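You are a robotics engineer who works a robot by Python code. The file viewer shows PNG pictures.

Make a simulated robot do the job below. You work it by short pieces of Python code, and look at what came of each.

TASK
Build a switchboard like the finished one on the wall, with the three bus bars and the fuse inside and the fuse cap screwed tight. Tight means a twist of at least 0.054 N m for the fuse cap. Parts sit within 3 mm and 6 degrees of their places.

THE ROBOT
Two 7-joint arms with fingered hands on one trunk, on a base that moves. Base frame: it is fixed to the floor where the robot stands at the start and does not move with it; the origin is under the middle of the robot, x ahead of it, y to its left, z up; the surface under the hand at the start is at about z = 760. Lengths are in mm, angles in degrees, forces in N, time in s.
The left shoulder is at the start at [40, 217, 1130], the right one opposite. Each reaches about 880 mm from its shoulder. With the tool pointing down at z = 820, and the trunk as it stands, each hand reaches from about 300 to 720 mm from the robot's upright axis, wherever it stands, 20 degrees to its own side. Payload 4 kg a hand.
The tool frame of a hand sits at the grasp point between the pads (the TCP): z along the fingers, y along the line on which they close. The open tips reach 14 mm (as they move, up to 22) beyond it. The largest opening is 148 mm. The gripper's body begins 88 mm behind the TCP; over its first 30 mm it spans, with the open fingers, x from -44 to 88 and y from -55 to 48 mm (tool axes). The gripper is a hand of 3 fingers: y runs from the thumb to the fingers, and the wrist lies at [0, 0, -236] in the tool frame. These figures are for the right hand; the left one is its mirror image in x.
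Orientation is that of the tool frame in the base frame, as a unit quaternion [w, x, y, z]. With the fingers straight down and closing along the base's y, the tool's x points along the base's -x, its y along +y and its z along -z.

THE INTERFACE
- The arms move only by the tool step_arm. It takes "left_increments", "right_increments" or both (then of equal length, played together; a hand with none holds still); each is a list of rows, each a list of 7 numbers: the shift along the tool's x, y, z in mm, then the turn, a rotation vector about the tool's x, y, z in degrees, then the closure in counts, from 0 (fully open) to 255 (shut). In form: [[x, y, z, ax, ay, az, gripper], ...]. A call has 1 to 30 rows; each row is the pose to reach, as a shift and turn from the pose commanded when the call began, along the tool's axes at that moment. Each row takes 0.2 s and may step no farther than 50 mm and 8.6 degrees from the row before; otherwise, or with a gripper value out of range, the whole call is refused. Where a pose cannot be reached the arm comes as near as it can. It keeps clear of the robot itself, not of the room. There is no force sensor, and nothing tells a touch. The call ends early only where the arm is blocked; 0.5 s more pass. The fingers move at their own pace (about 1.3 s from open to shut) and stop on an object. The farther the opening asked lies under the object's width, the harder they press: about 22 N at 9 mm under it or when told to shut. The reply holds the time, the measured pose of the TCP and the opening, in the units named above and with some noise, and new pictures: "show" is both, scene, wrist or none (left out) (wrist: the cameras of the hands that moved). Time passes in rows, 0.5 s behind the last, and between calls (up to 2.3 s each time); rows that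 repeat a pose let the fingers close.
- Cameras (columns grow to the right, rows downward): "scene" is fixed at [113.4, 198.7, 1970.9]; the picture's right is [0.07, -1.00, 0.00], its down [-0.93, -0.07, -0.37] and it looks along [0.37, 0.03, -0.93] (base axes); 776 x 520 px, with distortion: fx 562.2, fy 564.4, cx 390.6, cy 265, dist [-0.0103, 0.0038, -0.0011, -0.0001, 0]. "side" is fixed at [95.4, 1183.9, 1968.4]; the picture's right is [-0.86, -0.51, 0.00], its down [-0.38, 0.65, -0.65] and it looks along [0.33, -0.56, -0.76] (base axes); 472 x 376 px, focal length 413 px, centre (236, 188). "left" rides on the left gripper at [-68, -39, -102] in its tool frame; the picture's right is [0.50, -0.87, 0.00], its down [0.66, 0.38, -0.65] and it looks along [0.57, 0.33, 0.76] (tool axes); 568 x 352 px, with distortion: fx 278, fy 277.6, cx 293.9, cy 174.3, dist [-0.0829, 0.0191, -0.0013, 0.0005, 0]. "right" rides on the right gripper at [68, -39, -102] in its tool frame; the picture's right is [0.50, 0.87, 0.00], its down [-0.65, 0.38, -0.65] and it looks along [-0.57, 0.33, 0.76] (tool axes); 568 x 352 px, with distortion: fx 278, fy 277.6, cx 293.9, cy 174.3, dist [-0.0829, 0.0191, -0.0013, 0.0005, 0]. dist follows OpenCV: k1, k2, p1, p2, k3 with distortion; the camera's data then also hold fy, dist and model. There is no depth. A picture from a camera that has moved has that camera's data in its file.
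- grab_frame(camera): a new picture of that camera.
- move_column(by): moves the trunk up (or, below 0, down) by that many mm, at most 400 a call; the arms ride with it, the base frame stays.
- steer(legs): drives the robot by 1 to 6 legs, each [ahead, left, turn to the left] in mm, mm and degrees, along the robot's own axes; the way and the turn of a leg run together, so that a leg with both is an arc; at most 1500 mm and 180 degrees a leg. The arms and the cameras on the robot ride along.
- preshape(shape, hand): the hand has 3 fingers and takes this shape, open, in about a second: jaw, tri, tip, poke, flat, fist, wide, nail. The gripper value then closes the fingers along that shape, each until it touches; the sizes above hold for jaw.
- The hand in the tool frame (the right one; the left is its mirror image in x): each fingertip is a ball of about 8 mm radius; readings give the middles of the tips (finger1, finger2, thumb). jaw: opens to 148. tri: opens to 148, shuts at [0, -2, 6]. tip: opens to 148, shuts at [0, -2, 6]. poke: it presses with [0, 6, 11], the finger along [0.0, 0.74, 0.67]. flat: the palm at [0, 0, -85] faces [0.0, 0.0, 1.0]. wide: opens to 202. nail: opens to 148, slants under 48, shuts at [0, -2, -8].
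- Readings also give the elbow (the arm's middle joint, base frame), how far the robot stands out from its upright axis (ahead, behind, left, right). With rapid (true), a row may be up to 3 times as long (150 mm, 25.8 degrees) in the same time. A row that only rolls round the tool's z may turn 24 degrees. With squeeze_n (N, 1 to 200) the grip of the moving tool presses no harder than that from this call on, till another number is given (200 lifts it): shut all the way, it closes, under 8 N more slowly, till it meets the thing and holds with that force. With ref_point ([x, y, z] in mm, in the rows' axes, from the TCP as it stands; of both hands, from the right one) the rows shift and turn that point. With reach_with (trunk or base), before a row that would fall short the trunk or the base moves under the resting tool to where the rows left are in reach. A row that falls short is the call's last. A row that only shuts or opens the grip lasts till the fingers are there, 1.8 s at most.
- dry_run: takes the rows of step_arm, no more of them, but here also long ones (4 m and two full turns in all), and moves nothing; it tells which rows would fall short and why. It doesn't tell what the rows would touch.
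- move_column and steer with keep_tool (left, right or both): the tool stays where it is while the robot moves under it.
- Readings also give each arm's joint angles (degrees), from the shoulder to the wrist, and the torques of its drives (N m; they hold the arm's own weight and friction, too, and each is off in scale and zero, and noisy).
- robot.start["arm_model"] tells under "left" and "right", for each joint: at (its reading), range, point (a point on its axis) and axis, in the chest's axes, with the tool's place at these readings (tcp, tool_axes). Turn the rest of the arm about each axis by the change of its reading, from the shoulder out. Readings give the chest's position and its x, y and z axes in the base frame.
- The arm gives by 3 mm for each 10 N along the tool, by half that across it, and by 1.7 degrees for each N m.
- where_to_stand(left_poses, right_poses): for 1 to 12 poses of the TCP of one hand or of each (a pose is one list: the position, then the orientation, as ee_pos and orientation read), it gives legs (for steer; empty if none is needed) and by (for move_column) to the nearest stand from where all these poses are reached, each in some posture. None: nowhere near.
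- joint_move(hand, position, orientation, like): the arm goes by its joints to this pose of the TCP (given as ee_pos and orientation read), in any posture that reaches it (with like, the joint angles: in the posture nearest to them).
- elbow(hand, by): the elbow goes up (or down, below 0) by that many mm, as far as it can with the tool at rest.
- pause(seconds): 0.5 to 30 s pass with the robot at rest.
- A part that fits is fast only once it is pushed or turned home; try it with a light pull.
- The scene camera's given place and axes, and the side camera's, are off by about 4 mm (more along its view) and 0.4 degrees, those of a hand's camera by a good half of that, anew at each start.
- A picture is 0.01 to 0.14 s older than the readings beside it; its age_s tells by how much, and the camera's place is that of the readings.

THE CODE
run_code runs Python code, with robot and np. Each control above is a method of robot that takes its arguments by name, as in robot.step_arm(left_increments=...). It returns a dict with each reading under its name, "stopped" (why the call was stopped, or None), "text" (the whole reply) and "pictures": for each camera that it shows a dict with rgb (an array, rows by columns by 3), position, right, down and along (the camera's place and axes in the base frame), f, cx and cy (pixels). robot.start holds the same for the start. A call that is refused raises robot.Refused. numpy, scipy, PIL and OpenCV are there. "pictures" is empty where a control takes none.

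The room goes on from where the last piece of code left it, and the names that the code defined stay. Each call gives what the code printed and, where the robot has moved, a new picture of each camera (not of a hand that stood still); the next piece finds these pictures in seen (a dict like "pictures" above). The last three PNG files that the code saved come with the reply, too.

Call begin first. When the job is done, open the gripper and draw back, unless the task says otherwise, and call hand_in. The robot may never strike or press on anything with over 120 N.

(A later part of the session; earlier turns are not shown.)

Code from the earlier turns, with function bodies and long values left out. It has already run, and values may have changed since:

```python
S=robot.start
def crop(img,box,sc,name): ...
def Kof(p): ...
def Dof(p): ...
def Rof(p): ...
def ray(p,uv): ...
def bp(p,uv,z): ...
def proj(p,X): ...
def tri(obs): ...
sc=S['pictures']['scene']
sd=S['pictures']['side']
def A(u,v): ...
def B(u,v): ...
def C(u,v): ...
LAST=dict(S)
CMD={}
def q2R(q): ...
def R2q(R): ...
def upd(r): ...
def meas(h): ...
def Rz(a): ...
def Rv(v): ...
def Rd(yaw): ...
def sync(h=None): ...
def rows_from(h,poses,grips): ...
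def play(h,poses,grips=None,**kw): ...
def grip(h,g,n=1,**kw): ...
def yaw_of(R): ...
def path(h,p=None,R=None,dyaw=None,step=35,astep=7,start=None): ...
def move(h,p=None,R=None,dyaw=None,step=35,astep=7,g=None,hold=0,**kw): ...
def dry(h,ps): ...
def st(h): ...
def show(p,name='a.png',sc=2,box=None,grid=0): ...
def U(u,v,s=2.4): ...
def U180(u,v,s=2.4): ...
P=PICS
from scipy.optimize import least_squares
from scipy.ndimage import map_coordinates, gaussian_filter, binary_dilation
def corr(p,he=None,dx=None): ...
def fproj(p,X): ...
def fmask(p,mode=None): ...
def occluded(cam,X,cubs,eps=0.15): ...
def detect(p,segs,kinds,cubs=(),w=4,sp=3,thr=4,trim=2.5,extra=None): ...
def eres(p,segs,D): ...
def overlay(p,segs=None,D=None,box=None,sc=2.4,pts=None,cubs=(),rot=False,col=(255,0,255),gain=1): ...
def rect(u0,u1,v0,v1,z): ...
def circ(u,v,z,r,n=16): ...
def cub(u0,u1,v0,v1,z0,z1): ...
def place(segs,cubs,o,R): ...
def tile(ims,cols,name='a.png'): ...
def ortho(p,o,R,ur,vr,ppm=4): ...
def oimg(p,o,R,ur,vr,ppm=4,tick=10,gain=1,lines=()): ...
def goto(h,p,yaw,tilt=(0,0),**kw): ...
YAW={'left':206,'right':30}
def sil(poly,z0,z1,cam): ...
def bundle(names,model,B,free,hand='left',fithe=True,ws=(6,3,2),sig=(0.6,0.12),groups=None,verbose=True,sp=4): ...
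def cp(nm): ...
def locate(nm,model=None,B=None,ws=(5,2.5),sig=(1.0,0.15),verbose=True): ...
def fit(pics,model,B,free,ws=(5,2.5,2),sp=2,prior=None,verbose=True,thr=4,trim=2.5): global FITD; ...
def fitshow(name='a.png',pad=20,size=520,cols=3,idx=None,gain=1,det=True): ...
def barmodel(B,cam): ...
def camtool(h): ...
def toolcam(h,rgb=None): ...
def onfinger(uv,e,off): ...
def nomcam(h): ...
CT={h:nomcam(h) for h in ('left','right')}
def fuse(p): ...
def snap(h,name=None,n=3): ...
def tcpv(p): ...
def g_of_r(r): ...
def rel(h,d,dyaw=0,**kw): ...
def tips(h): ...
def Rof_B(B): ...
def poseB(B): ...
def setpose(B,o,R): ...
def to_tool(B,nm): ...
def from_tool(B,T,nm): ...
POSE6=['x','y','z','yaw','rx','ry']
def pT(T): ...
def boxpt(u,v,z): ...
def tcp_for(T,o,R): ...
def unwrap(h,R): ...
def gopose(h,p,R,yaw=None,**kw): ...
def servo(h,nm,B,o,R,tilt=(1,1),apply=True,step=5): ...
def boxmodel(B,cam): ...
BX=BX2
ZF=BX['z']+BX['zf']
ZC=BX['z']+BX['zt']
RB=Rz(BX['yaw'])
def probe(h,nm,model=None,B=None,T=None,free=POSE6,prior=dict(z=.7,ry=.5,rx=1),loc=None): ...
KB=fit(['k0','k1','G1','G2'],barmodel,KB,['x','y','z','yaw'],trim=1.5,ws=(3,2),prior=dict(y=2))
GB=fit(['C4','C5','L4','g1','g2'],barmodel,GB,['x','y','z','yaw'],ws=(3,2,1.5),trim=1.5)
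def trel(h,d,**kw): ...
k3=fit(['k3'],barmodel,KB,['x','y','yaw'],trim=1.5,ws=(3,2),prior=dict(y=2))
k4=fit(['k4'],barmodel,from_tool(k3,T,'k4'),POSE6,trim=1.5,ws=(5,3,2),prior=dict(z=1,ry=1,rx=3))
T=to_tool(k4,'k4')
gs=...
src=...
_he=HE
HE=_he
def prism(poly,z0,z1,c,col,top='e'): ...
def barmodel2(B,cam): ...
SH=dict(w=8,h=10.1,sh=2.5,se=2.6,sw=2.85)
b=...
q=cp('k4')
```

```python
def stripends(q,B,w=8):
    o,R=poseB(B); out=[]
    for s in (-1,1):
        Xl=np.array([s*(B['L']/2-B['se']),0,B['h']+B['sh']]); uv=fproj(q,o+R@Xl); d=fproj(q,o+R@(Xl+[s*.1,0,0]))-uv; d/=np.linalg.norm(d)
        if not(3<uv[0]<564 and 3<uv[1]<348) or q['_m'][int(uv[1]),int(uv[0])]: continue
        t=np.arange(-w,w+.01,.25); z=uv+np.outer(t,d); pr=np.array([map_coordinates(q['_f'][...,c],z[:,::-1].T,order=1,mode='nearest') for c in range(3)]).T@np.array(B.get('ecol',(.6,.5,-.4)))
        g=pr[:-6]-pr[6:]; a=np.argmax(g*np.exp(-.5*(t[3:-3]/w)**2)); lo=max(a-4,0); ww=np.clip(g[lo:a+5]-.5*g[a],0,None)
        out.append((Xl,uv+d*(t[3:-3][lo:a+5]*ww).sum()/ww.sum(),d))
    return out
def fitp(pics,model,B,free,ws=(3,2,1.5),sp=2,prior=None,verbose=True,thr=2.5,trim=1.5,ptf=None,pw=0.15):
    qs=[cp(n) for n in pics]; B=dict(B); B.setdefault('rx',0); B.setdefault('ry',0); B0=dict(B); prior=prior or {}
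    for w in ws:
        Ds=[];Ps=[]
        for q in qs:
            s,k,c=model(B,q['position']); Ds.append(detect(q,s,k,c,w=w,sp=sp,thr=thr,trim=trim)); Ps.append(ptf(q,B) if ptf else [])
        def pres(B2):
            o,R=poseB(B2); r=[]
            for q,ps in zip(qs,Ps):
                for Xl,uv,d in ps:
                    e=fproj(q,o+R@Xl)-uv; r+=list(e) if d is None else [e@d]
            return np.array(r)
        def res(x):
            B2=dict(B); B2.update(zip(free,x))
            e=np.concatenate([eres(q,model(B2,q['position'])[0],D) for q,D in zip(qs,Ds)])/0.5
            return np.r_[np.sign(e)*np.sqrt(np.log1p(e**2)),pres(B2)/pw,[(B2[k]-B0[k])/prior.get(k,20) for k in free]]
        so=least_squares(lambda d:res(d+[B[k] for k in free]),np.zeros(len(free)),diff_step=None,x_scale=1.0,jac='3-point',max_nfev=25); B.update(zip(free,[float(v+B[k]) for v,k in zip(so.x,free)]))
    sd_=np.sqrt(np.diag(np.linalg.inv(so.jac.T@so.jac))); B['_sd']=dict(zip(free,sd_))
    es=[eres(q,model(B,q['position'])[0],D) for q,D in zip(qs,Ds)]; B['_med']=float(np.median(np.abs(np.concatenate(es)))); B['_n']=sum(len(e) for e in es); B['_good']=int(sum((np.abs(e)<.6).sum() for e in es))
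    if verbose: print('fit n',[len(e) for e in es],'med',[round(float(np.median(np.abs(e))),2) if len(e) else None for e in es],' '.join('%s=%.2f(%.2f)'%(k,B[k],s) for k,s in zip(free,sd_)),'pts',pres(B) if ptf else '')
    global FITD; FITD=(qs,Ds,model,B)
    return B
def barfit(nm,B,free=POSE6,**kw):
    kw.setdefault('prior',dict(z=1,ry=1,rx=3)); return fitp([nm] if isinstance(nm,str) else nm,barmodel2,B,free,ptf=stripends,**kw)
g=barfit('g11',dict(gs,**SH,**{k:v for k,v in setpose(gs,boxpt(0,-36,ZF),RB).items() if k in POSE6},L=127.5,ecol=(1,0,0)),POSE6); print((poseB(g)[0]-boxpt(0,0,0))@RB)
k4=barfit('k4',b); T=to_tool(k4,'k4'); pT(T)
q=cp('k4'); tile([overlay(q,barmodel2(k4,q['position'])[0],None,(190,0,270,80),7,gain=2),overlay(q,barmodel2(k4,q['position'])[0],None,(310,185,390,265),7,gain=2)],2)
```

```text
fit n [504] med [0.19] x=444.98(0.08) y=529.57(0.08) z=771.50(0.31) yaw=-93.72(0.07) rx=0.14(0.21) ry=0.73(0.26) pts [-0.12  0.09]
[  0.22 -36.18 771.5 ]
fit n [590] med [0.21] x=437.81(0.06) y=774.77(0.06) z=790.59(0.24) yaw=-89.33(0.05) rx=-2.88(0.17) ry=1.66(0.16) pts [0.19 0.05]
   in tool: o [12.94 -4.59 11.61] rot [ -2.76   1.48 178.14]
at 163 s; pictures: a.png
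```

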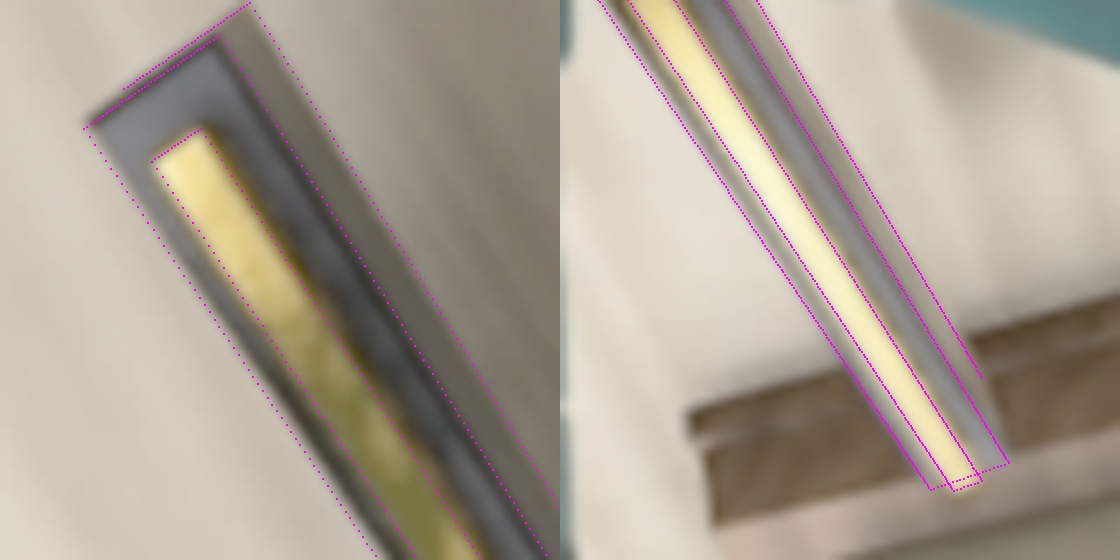

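```python
k3=barfit('k3',dict(k3,z=763.3,rx=0,ry=0),['x','y','yaw','L']); pT(to_tool(k3,'k3'))
rel('left',[0,0,-20],step=6); rel('left',[0,0,-5],step=2); tips('left'); snap('left','k5'); locate('k5')
k5=barfit('k5',dict(from_tool(k3,T,'k5'),z=763.3,ry=0),['x','y','yaw','rx','L']); T5=to_tool(k5,'k5'); pT(T5)
rel('left',[0,0,25],step=6); tips('left'); snap('left','k6')
k6=barfit('k6',from_tool(k5,T5,'k6'),prior=dict(z=.3,ry=.3,rx=2)); T=to_tool(k6,'k6'); pT(T)
tile([show(n,None,2,(160,0,430,280)) for n in ('k4','k5','k6')],3)
```

```text
fit n [682] med [0.28] x=435.86(0.01) y=772.45(0.05) yaw=-87.76(0.02) L=166.10(0.13) pts [0.5  1.81]
   in tool: o [15.46 -3.09 13.93] rot [  0.15  -0.17 179.78]
  w 9.9 tips [[-5.8, 5.3, 2.7], [4.0, 5.1, 5.1], [0.4, -14.3, 5.3]] r [ 7.86  6.48 14.31] tcp-cmd [-0.19  1.55  0.7 ]
locate k5 34 med 0.04 dx [-0.52 -0.41  0.3   0.02 -0.   -0.07] sd [0.44 0.63 0.43]
fit n [556] med [0.27] x=437.41(0.04) y=771.70(0.04) yaw=-88.36(0.02) rx=-0.84(0.20) L=173.54(0.23) pts [1.29 4.96]
   in tool: o [16.   -4.3  14.07] rot [ -0.68  -0.24 179.21]
  w 9.9 tips [[-5.8, 5.3, 2.7], [4.0, 5.1, 5.1], [0.4, -14.3, 5.3]] r [ 7.86  6.48 14.31] tcp-cmd [ 0.31  0.75 -0.2 ]
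fit n [589] med [0.24] x=437.89(0.05) y=769.99(0.05) z=785.07(0.18) yaw=-89.14(0.04) rx=-1.60(0.17) ry=2.76(0.12) pts [-0.03  0.44]
   in tool: o [17.75 -3.66 15.88] rot [ -1.46   2.61 178.36]
at 168 s; pictures: scene, side, a.png
```

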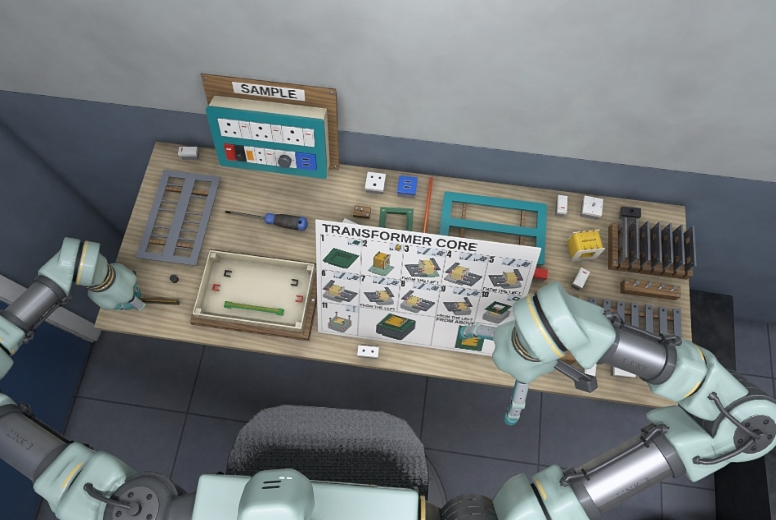

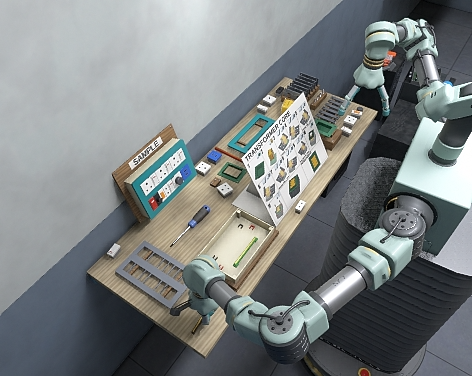

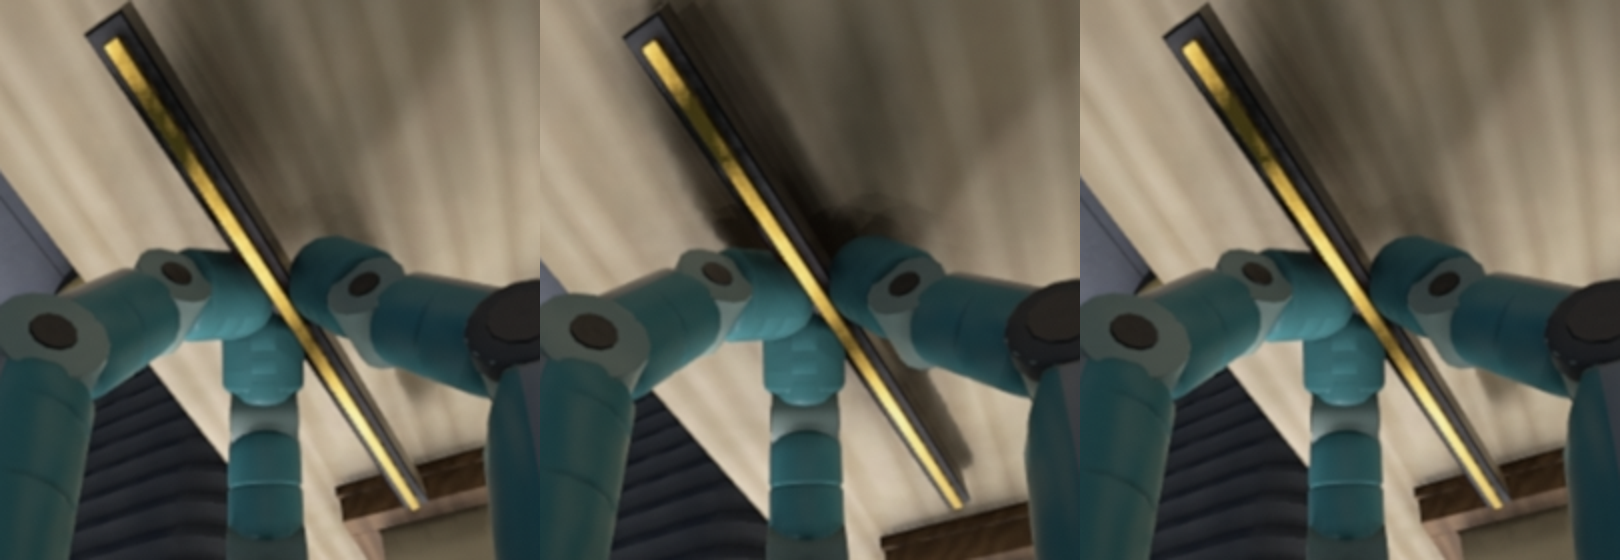

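```python
import inspect
_se=stripends
def stripends(q,B,w=8):
    return [((lambda B2,s=np.sign(X[0]): np.array([s*(B2['L']/2-B2['se']),0,B2['h']+B2['sh']])),uv,d) for X,uv,d in _se(q,B,w)]
def fitp(pics,model,B,free,ws=(3,2,1.5),sp=2,prior=None,verbose=True,thr=2.5,trim=1.5,ptf=None,pw=0.15):
    qs=[cp(n) for n in pics]; B=dict(B); B.setdefault('rx',0); B.setdefault('ry',0); B0=dict(B); prior=prior or {}
    for w in ws:
        Ds=[];Ps=[]
        for q in qs:
            s,k,c=model(B,q['position']); Ds.append(detect(q,s,k,c,w=w,sp=sp,thr=thr,trim=trim)); Ps.append(ptf(q,B) if ptf else [])
        def pres(B2):
            o,R=poseB(B2); r=[]
            for q,ps in zip(qs,Ps):
                for Xl,uv,d in ps:
                    e=fproj(q,o+R@(Xl(B2) if callable(Xl) else np.array(Xl,float)))-uv; r+=list(e) if d is None else [e@d]
            return np.array(r)
        def res(x):
            B2=dict(B); B2.update(zip(free,x))
            e=np.concatenate([eres(q,model(B2,q['position'])[0],D) for q,D in zip(qs,Ds)])/0.5
            return np.r_[np.sign(e)*np.sqrt(np.log1p(e**2)),pres(B2)/pw,[(B2[k]-B0[k])/prior.get(k,20) for k in free]]
        so=least_squares(lambda d:res(d+[B[k] for k in free]),np.zeros(len(free)),x_scale=1.0,max_nfev=25); B.update(zip(free,[float(v+B[k]) for v,k in zip(so.x,free)]))
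    sd_=np.sqrt(np.diag(np.linalg.inv(so.jac.T@so.jac))); B['_sd']=dict(zip(free,sd_))
    es=[eres(q,model(B,q['position'])[0],D) for q,D in zip(qs,Ds)]; B['_med']=float(np.median(np.abs(np.concatenate(es)))); B['_n']=sum(len(e) for e in es); B['_good']=int(sum((np.abs(e)<.6).sum() for e in es))
    if verbose: print('fit n',[len(e) for e in es],'med',[round(float(np.median(np.abs(e))),2) if len(e) else None for e in es],' '.join('%s=%.2f(%.2f)'%(k,B[k],s) for k,s in zip(free,sd_)),*(['pts',pres(B)] if ptf else []))
    global FITD; FITD=(qs,Ds,model,B)
    return B
k3=barfit('k3',dict(k3,z=763.3,rx=0,ry=0,L=163.8),['x','y','yaw','L']); pT(to_tool(k3,'k3'))
k5=barfit('k5',dict(from_tool(k3,to_tool(k4,'k4'),'k5'),z=763.3,ry=0),['x','y','yaw','rx','L']); T5=to_tool(k5,'k5'); pT(T5)
for L in (k3['L'],163):
    k6=barfit('k6',dict(from_tool(k5,T5,'k6'),L=L),prior=dict(z=.3,ry=.5,rx=2)); T=to_tool(k6,'k6'); pT(T)
g=barfit(['g1','g2','C4','C5'],dict(gs,**SH,L=127.5,ecol=(1,0,0),z=763.3),['x','y','yaw','L','z'])
```

```text
fit n [674] med [0.29] x=435.84(0.01) y=773.41(0.08) yaw=-87.74(0.02) L=163.13(0.17) pts [-0.06 -0.02]
   in tool: o [14.49 -3.11 13.93] rot [  0.15  -0.17 179.81]
fit n [559] med [0.2] x=437.38(0.04) y=774.23(0.08) yaw=-88.30(0.02) rx=-0.86(0.20) L=163.41(0.17) pts [ 0.13 -0.02]
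   in tool: o [13.48 -4.38 14.08] rot [ -0.69  -0.24 179.27]
fit n [586] med [0.16] x=438.37(0.06) y=774.39(0.06) z=787.22(0.21) yaw=-88.35(0.05) rx=-1.94(0.16) ry=0.05(0.15) pts [-0.14  0.01]
   in tool: o [13.37 -4.33 13.74] rot [ -1.8   -0.1  179.18]
fit n [588] med [0.17] x=438.38(0.06) y=774.44(0.06) z=787.24(0.21) yaw=-88.33(0.05) rx=-1.93(0.16) ry=0.01(0.15) pts [-0.13  0.01]
   in tool: o [13.32 -4.34 13.72] rot [ -1.79  -0.14 179.2 ]
fit n [469, 557, 277, 299] med [0.19, 0.2, 0.22, 0.19] x=600.09(0.01) y=477.77(0.04) yaw=-93.42(0.02) L=125.28(0.09) z=763.21(0.03) pts [-0.07 -1.31  0.57 -1.55 -0.71  5.58 -0.26 -0.6 ]
at 168 s; pictures: none, as the robot has not moved
```

```python
RT=RB@Rz(180)
pt,Rt=tcp_for(T,boxpt(0,36.01,ZC+6),RT); Rt=Rd(yaw_of(Rt)); print(pt,yaw_of(Rt))
rel('left',[0,0,50],step=15); goto('left',[480,600,865],20); 
ps=path('left',[pt[0],pt[1]+20,865],Rt,dyaw=yaw_of(Rt)-20); print(dry('left',ps))
gopose('left',[pt[0],pt[1]+20,865],Rt,yaw=-93); st('left'); gopose('left',[pt[0],pt[1],840],Rt); gopose('left',pt+[0,0,1.2],Rt,step=12); st('left')
snap('left','k7'); locate('k7'); k7=barfit('k7',from_tool(k6,T,'k7'),prior=dict(z=.3,ry=.5,rx=2)); T=to_tool(k7,'k7'); pT(T)
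servo('left','k7',k7,boxpt(0,36.01,ZC+3),RT,tilt=(0.5,1))
snap('left','k8'); locate('k8',ws=(3,2)); k8=barfit('k8',from_tool(k6,T,'k8'),prior=dict(z=.3,ry=.5,rx=2)); T=to_tool(k8,'k8'); pT(T)
servo('left','k8',k8,boxpt(0,36.01,ZC+3),RT,apply=False)
q=cp('k8'); s,k,c=boxmodel(BX,q['position']); overlay(q,np.r_[s,barmodel2(k8,q['position'])[0]],None,(100,0,470,280),2.6).save('a.png')
```

```text
[521.22 512.02 796.28] -92.58411520915243
every row is in reach
left fingertips at the last pose, as now bent (base frame): [[525.0, 527.0, 861.0], [525.0, 537.0, 859.0], [507.0, 533.0, 859.0]]
left p [521.1 532.5 862.5] yaw -92.3 tilt [-0.08  0.24] err [-0.12  0.48 -2.5 ] [0.24 0.08 0.32] w 10.3 
   q [95.5, 39.6, -111.1, 94.8, -112.4, 85.9, -153.6] elbow [336.9, 725.3, 1185.5] chest [5.2, 297.0, 1166.5] base [-2.3, 297.0, 0.1]
left p [520.  511.2 795.6] yaw -92.3 tilt [-0.07  0.41] err [-1.22 -0.82 -1.88] [0.41 0.07 0.32] w 10.3 
   q [87.5, 35.8, -111.4, 91.4, -115.7, 79.7, -148.7] elbow [350.4, 705.7, 1143.0] chest [5.3, 296.9, 1166.5] base [-2.3, 297.0, 0.1]
locate k7 171 med 0.05 dx [-0.18  0.78 -0.28 -0.03 -0.09  0.12] sd [0.07 0.16 0.09]
fit n [569] med [0.12] x=516.06(0.06) y=525.97(0.04) z=782.13(0.18) yaw=87.27(0.04) rx=-1.44(0.17) ry=1.40(0.12) pts [-0.13  0.09]
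   in tool: o [12.92 -4.5  13.07] rot [ -1.5    1.75 179.46]
   servo: err (box axes) [-0.39 -1.03  2.45] rot to go [ 1.44 -1.4  -0.66]
locate k8 154 med 0.05 dx [ 0.31  0.15 -0.03  0.04  0.03  0.07] sd [0.07 0.16 0.09]
fit n [572] med [0.12] x=517.72(0.05) y=525.96(0.05) z=780.65(0.18) yaw=86.37(0.04) rx=-0.94(0.17) ry=0.35(0.13) pts [-0.15 -0.06]
   in tool: o [12.83 -4.69 12.39] rot [ -1.66   2.   179.39]
   servo: err (box axes) [-0.48  0.63  0.97] rot to go [ 0.94 -0.35  0.24]
at 180 s; pictures: scene, left, side, a.png
```

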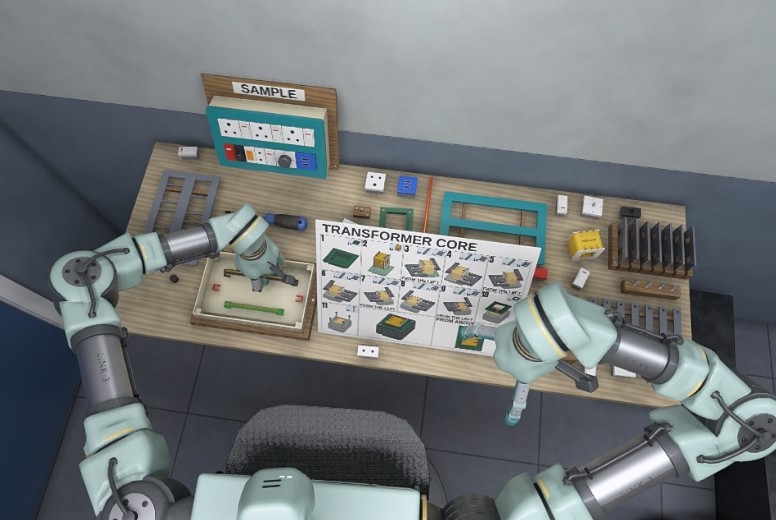

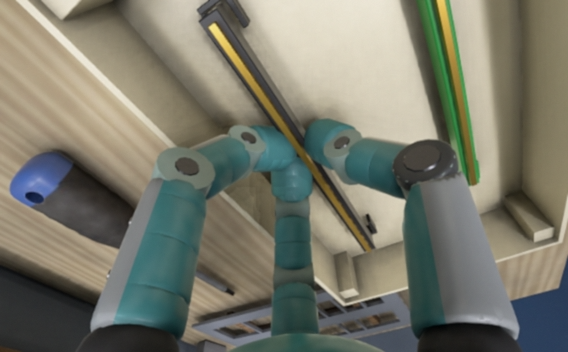

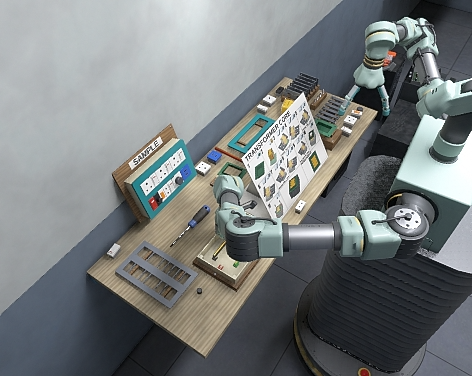

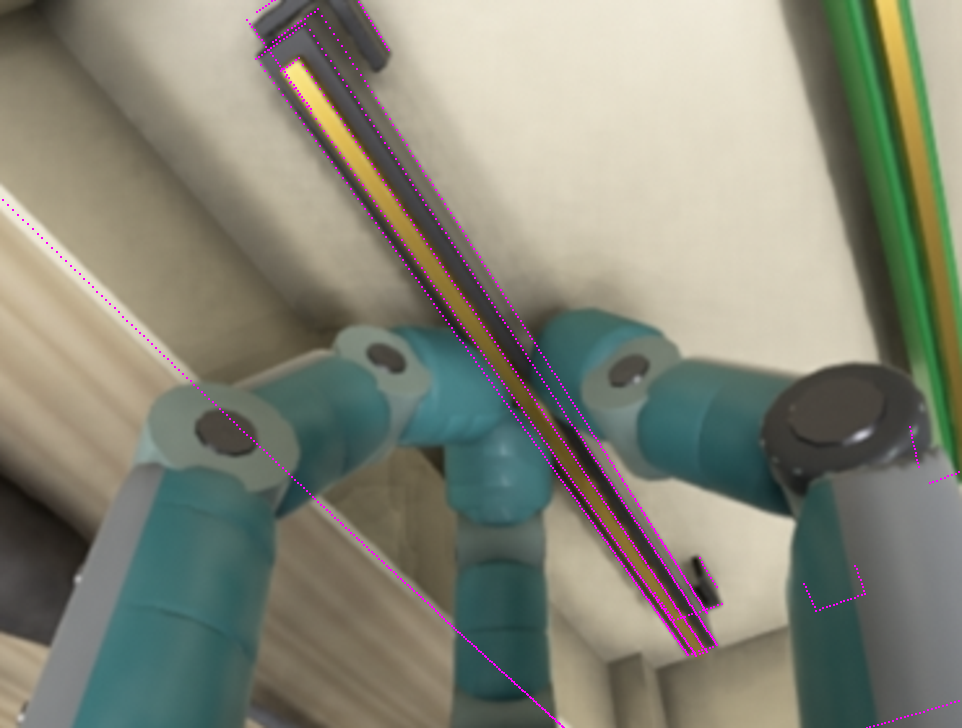

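```python
tile([overlay(cp(n),None,None,(340,215,390,265),8,gain=1.6) for n in ('k5','k6','k7','k8')]+[overlay(cp(n),None,None,(195,0,245,50),8,gain=1.6) for n in ('k5','k6','k7','k8')],4)
print(P['k6']['tips'],P['k8']['tips'])
```

```text
[[-5.8, 5.3, 2.7], [4.0, 5.1, 5.1], [0.4, -14.3, 5.3]] [[-5.8, 5.3, 2.7], [4.8, 5.6, 5.7], [0.5, -13.2, 5.2]]
at 180 s; pictures: a.png
```

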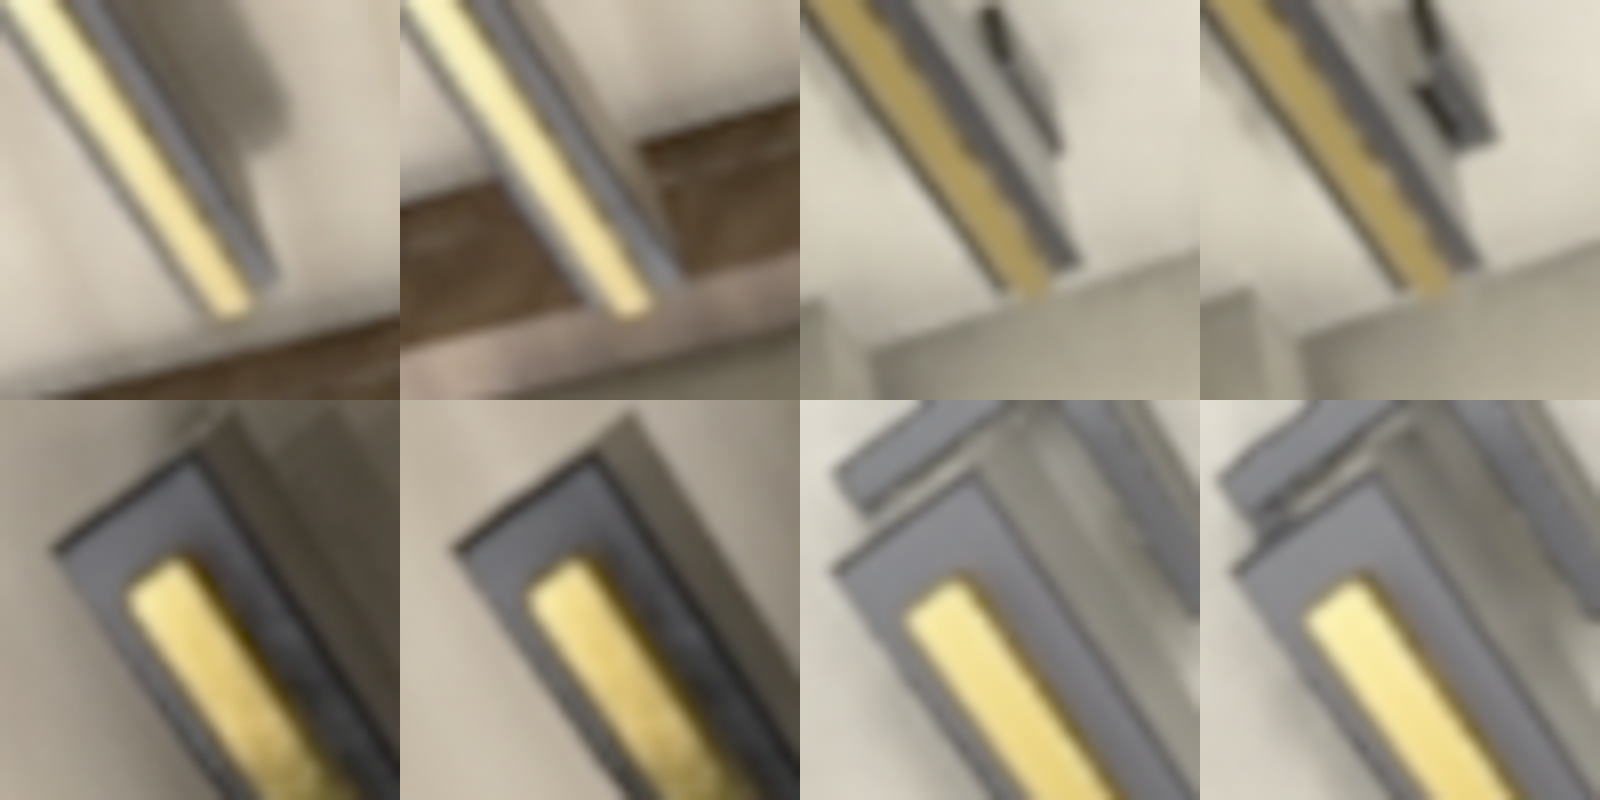

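```python
def probe(h,nm,fitter=None,B=None,T=None,loc=None,**kw):
    snap(h,nm); (loc or (lambda n: locate(n,ws=(3,2),verbose=False)))(nm); c,R=tcpv(nm); d=c-CMD[h][0]
    print(nm,'tcp(box)',np.r_[((c-boxpt(0,0,0))@RB)],'vis-cmd',d@RB,'w',LAST[h+'_grip_width'])
    if fitter:
        b=fitter(nm,from_tool(B,T,nm),verbose=False,**kw); T2=to_tool(b,nm)
        print('     thing(box)',(poseB(b)[0]-boxpt(0,0,0))@RB,'yaw %.2f rx %.2f ry %.2f'%((b['yaw']-BX['yaw']+45)%90-45,b['rx'],b['ry']),'in tool',T2[0],'med %.2f n %d'%(b['_med'],b['_n'])); return b,T2
rel('left',RB@np.array([0.4,-0.5,-1.5]),step=1.5); b,T=probe('left','k9',barfit,k8,T,prior=dict(z=.3,ry=.5,rx=2))
for i,dz in enumerate([3,3,2,2]):
    rel('left',[0,0,-dz],step=1.5); b,T=probe('left','k9%d'%i,barfit,b,T,prior=dict(z=.5,ry=1,rx=2))
tile([show('k9%d'%i,None,2,(160,0,430,280)) for i in (0,2,3)],3)
```

```text
k9 tcp(box) [ 13.37  41.71 791.19] vis-cmd [-1.01  0.2  -1.96] w 10.3
     thing(box) [  0.17  36.58 779.96] yaw -0.09 rx -1.04 ry -0.07 in tool [12.9  -4.9  11.68] med 0.15 n 565
k90 tcp(box) [ 13.33  41.36 788.9 ] vis-cmd [-1.05 -0.14 -1.25] w 10.3
     thing(box) [  0.18  36.05 778.56] yaw -0.04 rx -1.07 ry -0.77 in tool [12.87 -5.08 10.81] med 0.17 n 578
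k91 tcp(box) [ 13.79  41.19 786.64] vis-cmd [-0.6  -0.31 -0.51] w 10.1
     thing(box) [  0.34  35.51 777.15] yaw 0.51 rx -1.05 ry -1.42 in tool [13.2  -5.48  9.94] med 0.21 n 555
k92 tcp(box) [ 13.86  41.26 784.4 ] vis-cmd [-0.52 -0.24 -0.74] w 10.1
     thing(box) [  0.27  35.36 775.91] yaw 0.71 rx -1.05 ry -2.02 in tool [13.38 -5.68  8.96] med 0.24 n 563
k93 tcp(box) [ 13.32  40.83 784.12] vis-cmd [-1.07 -0.68  0.98] w 10.1
     thing(box) [ -0.25  34.93 775.79] yaw 0.69 rx -0.68 ry -1.94 in tool [13.36 -5.69  8.8 ] med 0.25 n 557
at 186 s; pictures: scene, left, side, a.png
```

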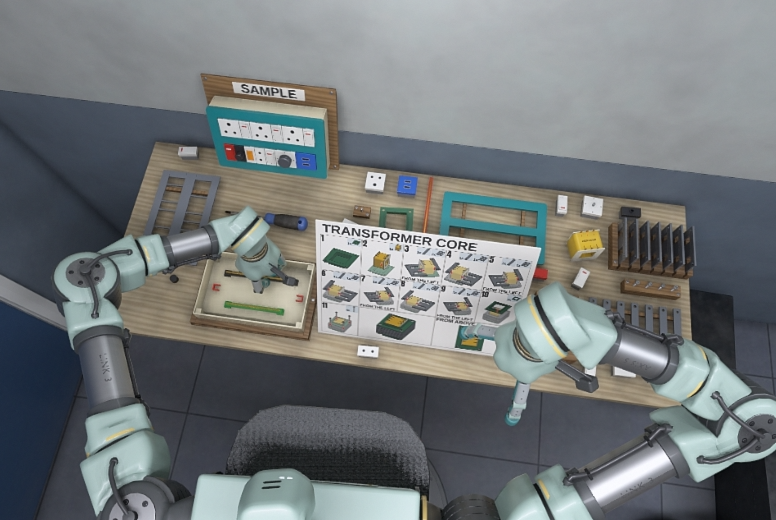

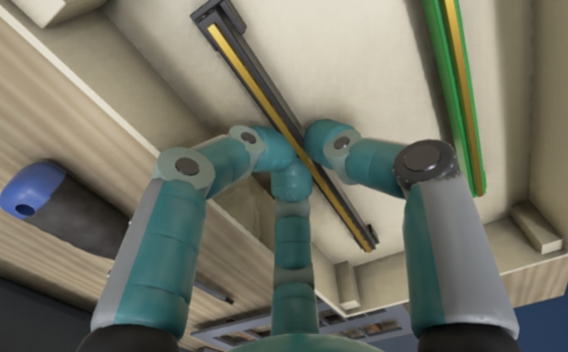

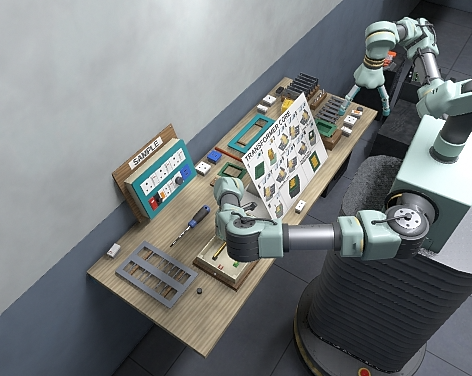

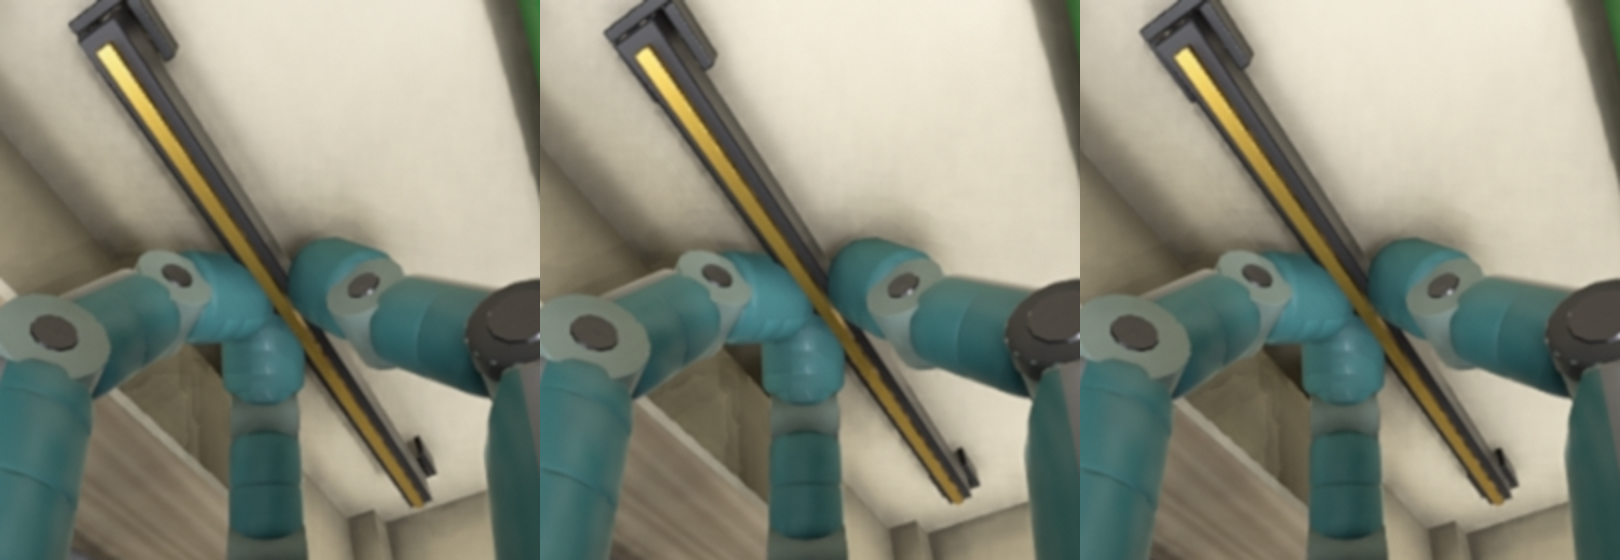

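```python
for i,dz in enumerate([-2,4,2.5]):
    rel('left',[0,0,dz],step=1.5); probe('left','k10%d'%i)
tile([show('k10%d'%i,None,2,(160,0,430,280)) for i in (0,1,2)],3)
```

```text
k100 tcp(box) [ 13.3   40.82 783.8 ] vis-cmd [-1.08 -0.68  2.65] w 10.2
k101 tcp(box) [ 13.2   40.81 784.21] vis-cmd [-1.19 -0.69 -0.94] w 10.5
k102 tcp(box) [ 13.14  40.77 784.51] vis-cmd [-1.25 -0.73 -3.13] w 10.4
at 189 s; pictures: scene, side, a.png
```

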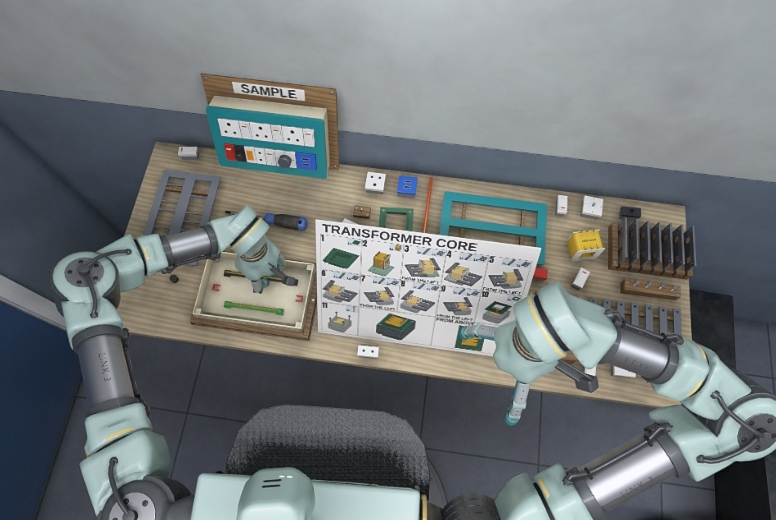

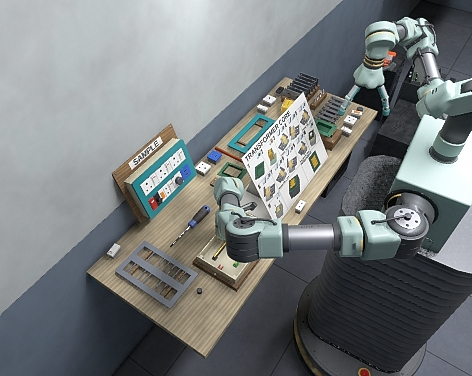

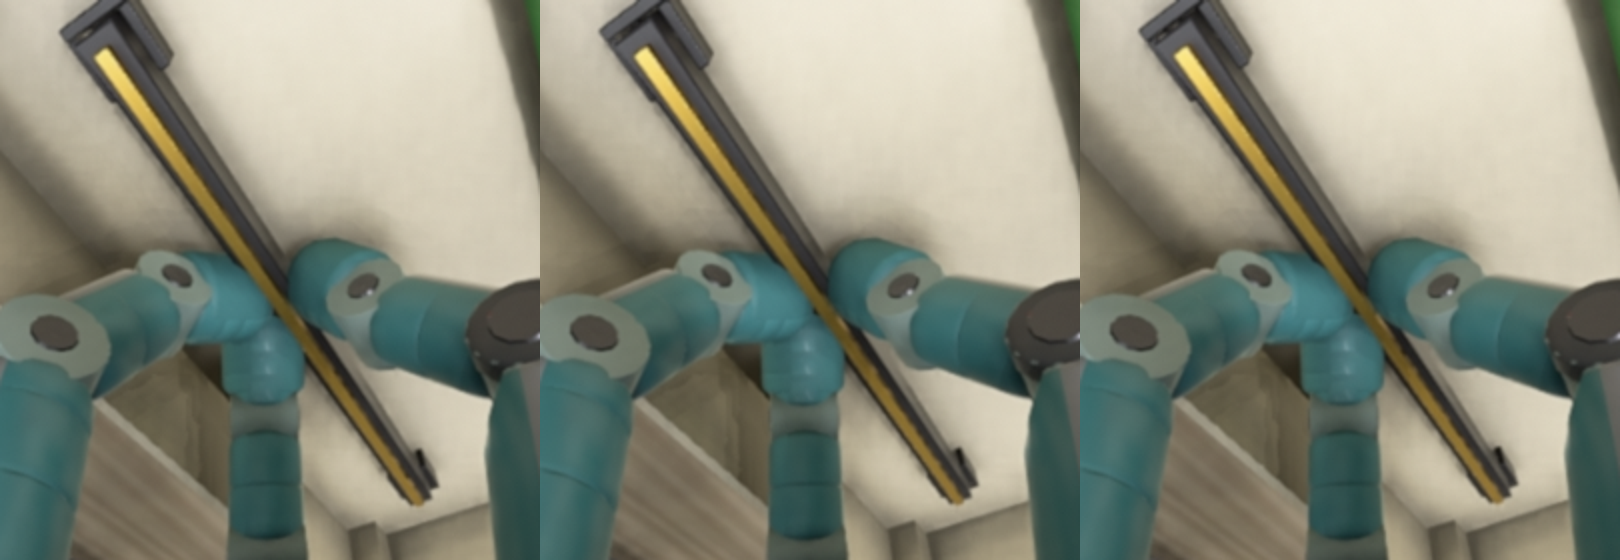

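```python
rel('left',[0,0,-2],step=2); grip('left',g_of_r(21),2); rel('left',[0,0,25],step=8); snap('left','k11'); rel('left',[0,0,60],step=20)
goto('left',[450,540,950],60,g=0); goto('left',[430,520,1080],150); snap('left','v1'); locate('v1'); st('left')
sc2=snap('scene','sc2',n=3); sd2=snap('side','sd2',n=3)
print('edge',bp(cp('C9'),[(200,155),(400,156)],763))
print('table',bp(cp('L1'),[U(1222,2,2.2),U(972,505,2.2),U(330,515,2.2)],763), bp(cp('L2'),[U(40,10,2.2),U(330,1,2.2)],763))
for n,o in [('cardTL',[('L1',U(316,535,2.2))]),]: pass
print('column',bp(sc,[(330,407),(280,407),(245,425),(230,460),(380,411),(415,430),(428,465)],925))
show('v1','a.png',2.2); show(sc2,'b.png',3,(180,380,480,520))
```

```text
locate v1 132 med 0.04 dx [-0.11 -0.22  0.59 -0.    0.   -0.04] sd [0.54 0.62 0.41]
left p [ 430.1  521.  1078.9] yaw 150.0 tilt [-0.19  0.17] err [ 0.1  1.  -1.1] [ 0.17  0.19 -0.02] w 147.2 
   q [100.9, 45.6, -75.7, 111.9, -125.9, 137.0, 77.6] elbow [305.7, 754.9, 1228.1] chest [4.1, 296.7, 1166.5] base [-2.3, 297.0, 0.1]
edge [[369.98 666.15 763.  ]
 [349.6  397.74 763.  ]]
table [[388.65 879.86 763.  ]
 [858.6  855.19 763.  ]
 [829.18 157.19 763.  ]] [[337.15 266.5  763.  ]
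 [348.24 402.07 763.  ]]
column [[239.52 318.77 925.  ]
 [232.67 409.61 925.  ]
 [196.49 467.95 925.  ]
 [135.44 484.41 925.  ]
 [239.24 227.39 925.  ]
 [210.78 162.03 925.  ]
 [153.33 135.76 925.  ]]
at 204 s; pictures: scene, left, side, a.png, b.png
```

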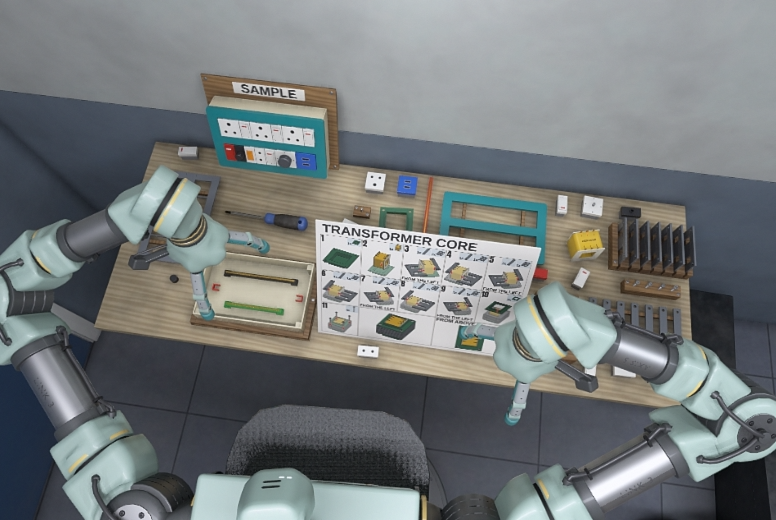

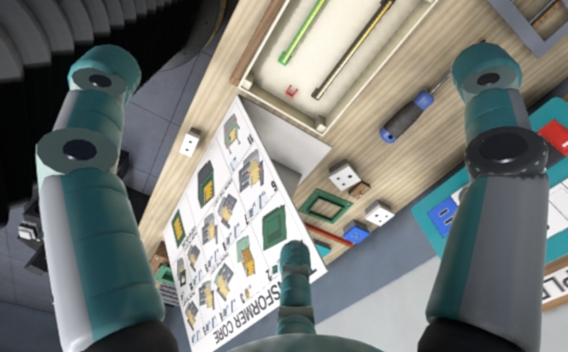

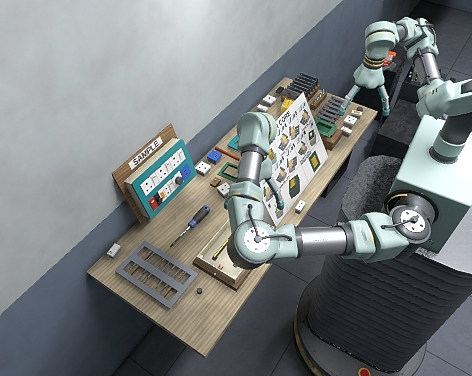

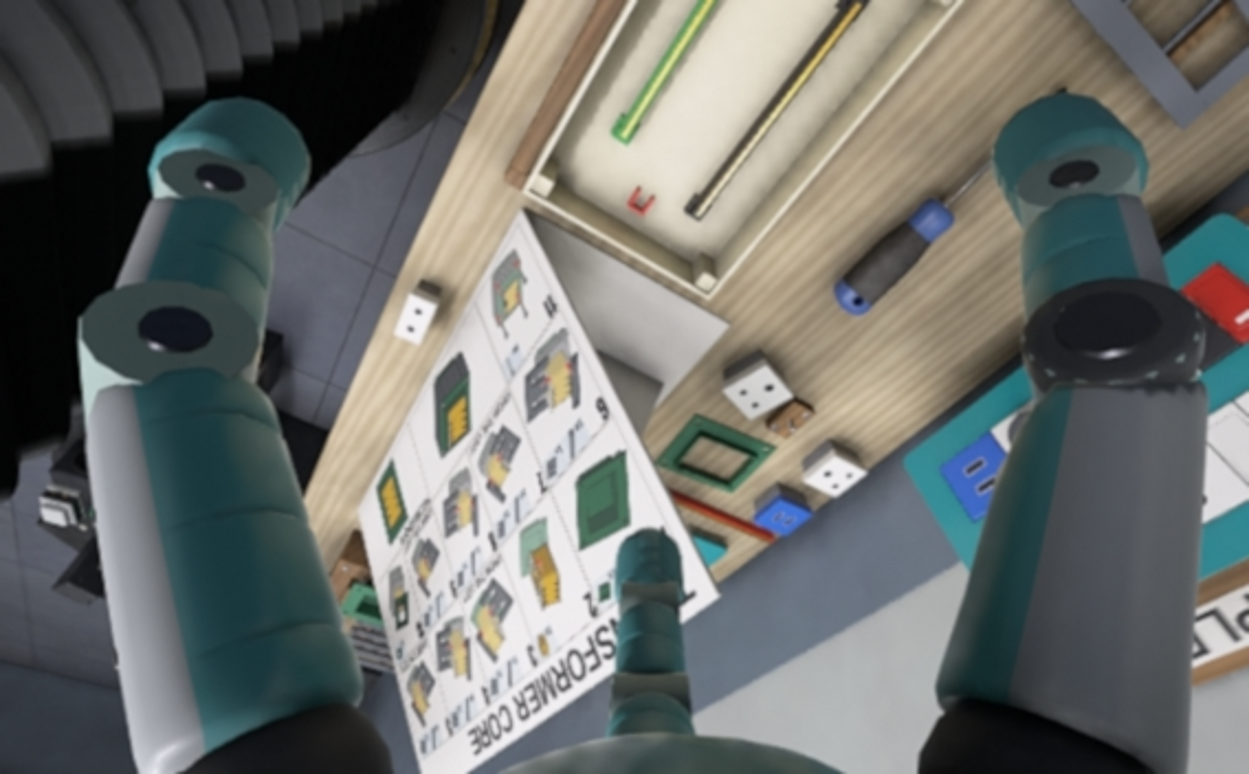

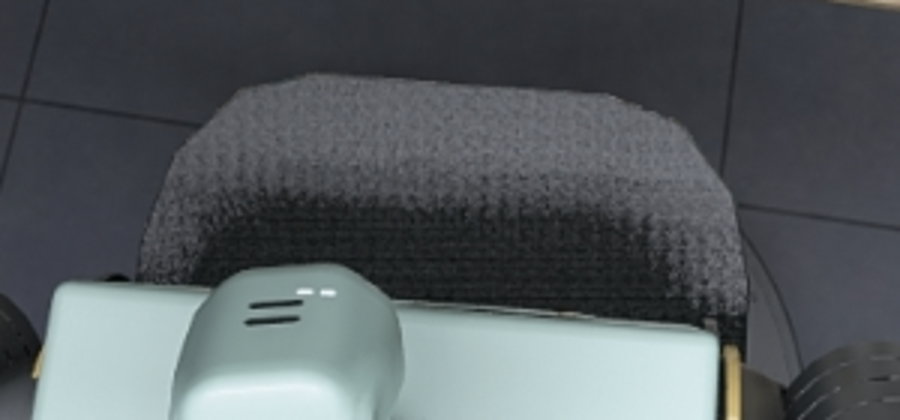

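```python
def plane(p,uvs):
    d=ray(p,uvs); n=np.linalg.svd(d)[2][-1]; return n,n@p['position']
pl=[plane(sc,[A(0,165),A(465,217),A(1000,284),B(500,0),B(1320,100)]),plane(cp('L1'),[U(400,632,2.2),U(850,632,2.2),U(1240,620,2.2)]),plane(cp('S1'),[U180(10,443),U180(300,441),U180(1000,436),U180(1340,434)])]
for y in (100,500):
    for a,b in ((0,1),(0,2)):
        M=np.array([[pl[i][0][0],pl[i][0][2]] for i in (a,b)]); print(y,np.linalg.solve(M,[pl[i][1]-pl[i][0][1]*y for i in (a,b)]))
print('cardTL',tri([(cp('v1'),U(719,596,2.2)),(sc,A(903,638)),(sd,C(686,432))]))
print('base corner',bp(cp('v1'),U(729,325,2.2),765),'cardBL',bp(cp('v1'),U(523,209,2.2),765))
AM=S['arm_model']
def fk(h,q=None):
    m=AM[h]; q=LAST[h+'_joint angles'] if q is None else q
    R=np.eye(3); t=np.zeros(3); pts=[]
    for i in range(7):
        a=R@np.array(m['axis'][i]); c=R@np.array(m['point'][i])+t; pts.append(c)
        Ri=Rv(a/np.linalg.norm(a)*(q[i]-m['at'][i])); R=Ri@R; t=Ri@(t-c)+c
    pts.append(R@np.array(m['tcp'])+t); Cx=np.array(LAST['chest axes']).T
    return np.array(pts)@Cx.T+LAST['chest position']
print(fk('left'),LAST['left_elbow'],LAST['left_ee_pos'])
for nm,uv in [('red far',(772,538)),('red mid',(672,494))]: print(nm,bp(cp('v1'),U(*uv,2.2),775))
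print(bp(sc,[B(165,110),B(139,328)],775))
```

```text
100 [843.21 887.03]
100 [841.95 888.88]
500 [867.14 888.44]
500 [866.2  889.83]
cardTL (array([ 558.8 ,  370.46, 1027.7 ]), [[2.1, 4.2], [0.9, 2.8], [-0.8, 0.6]])
base corner [594.03 371.27 765.  ] cardBL [406.03 381.57 765.  ]
[[  38.53  442.61 1167.51]
 [  38.11  512.71 1167.53]
 [ 112.91  591.51 1182.12]
 [ 306.57  754.9  1227.4 ]
 [ 362.67  687.91 1261.65]
 [ 426.22  519.05 1317.69]
 [ 426.25  519.25 1262.69]
 [ 426.41  519.67 1081.98]] [305.7, 754.9, 1228.1] [430.1, 521.0, 1078.7]
red far [798.05 161.76 775.  ]
red mid [659.68 172.42 775.  ]
[[818.4  152.82 775.  ]
 [671.98 161.01 775.  ]]
at 204 s; pictures: none, as the robot has not moved
```

```python
def base(): return np.array(LAST['robot x, y, heading'],float)
def column(z):
    d=z-LAST['chest position'][2]; lo,hi=LAST['trunk travel left (down, up)']; d=float(np.clip(d,lo+5,hi-5))
    if abs(d)>3: upd(robot.move_column(by=d)); sync()
def after_drive(h0):
    sync()
    for h in ('left','right'): YAW[h]=yaw_of(CMD[h][1])+360*np.round((YAW[h]+base()[2]-h0-yaw_of(CMD[h][1]))/360)
def drive(x=None,y=None,hd=None,**kw):
    b=base(); legs=[]; h0=b[2]
    if hd is not None and abs(hd-b[2])>0.7: legs.append([0,0,float(hd-b[2])]); 
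    else: hd=b[2]
    if x is not None:
        d=Rz(-hd)@np.array([x-b[0],y-b[1],0])
        if np.linalg.norm(d)>3: legs.append([float(d[0]),float(d[1]),0])
    if legs: r=upd(robot.steer(legs=legs,**kw)); after_drive(h0)
    print('base',base(),'edge gap',349.6+0.076*(base()[1]-398)-base()[0])
CARD=np.array([[554,372,1033],[526,-42,1033],[403,381,765],[375,-33,765.]])
def dcard(X):
    o=CARD[2]; u=CARD[3]-o; v=CARD[0]-o; a=np.clip((X-o)@u/(u@u),0,1); b=np.clip((X-o)@v/(v@v),0,1)
    return np.linalg.norm(X-(o+np.outer(a,u)+np.outer(b,v)),axis=1)
def dwall(X): return 842+0.061*(X[:,1]-100)-X[:,0]
def dsample(X):
    o=np.array([850,641,1050.]); Rs=Rz(-3.5)@Rv([0,16.5,0]); l=(X-o)@Rs; lo=np.array([-62,-282,-215]); hi=np.array([0,0,0.])
    return np.linalg.norm(l-np.clip(l,lo,hi),axis=1)
def clear(h):
    k=fk(h); c,R=meas(h); k=k+(c-k[7])*np.array([0,0,0,.3,.7,1,1,1])[:,None]; t=np.linspace(0,1,15)[:,None]; s=1 if h=='right' else -1
    parts={'upper':(k[1]+t*(k[3]-k[1]),55),'elbow':(k[3:4],80),'fore':(k[3]+t*(k[5]-k[3]),50),'wrist':(k[5:7],62),'palm':(c-R[:,2]*(88+t*90),52),'cam':((c+R@CT[h][0])[None],25)}
    print('   clearance',{n:(int(dcard(X).min()-r),int(dwall(X).min()-r),int(dsample(X).min()-r)) for n,(X,r) in parts.items()})
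column(1260); drive(0,100); drive(30,100,-40); st('left'); st('right'); clear('left')
```

```text
base [  1.2 103.4   0.1] edge gap 326.01040000000006
base [ 28.7  97.6 -41. ] edge gap 298.06960000000004
left p [ 499.3  -13.6 1173.7] yaw 108.7 tilt [-0.03  0.16] err [0. 0. 0.] [0. 0. 0.] w 147.2 
   q [100.8, 45.4, -75.3, 112.1, -126.2, 137.6, 77.4] elbow [564.8, 243.2, 1323.2] chest [33.4, 97.8, 1258.9] base [28.7, 97.6, -41.0]
right p [  74.5 -297.2 1205.1] yaw -10.9 tilt [0.01 0.11] err [0. 0. 0.] [0. 0. 0.] w 147.8 
   q [112.6, 62.0, -73.5, 134.4, -107.1, 136.2, 88.0] elbow [-146.4, -436.8, 1345.0] chest [33.4, 97.8, 1258.9] base [28.7, 97.6, -41.0]
   clearance {'upper': (225, 231, 294), 'elbow': (207, 206, 269), 'fore': (237, 236, 299), 'wrist': (260, 274, 485), 'palm': (178, 283, 452), 'cam': (218, 299, 422)}
at 212 s; pictures: scene, right, left, side
```

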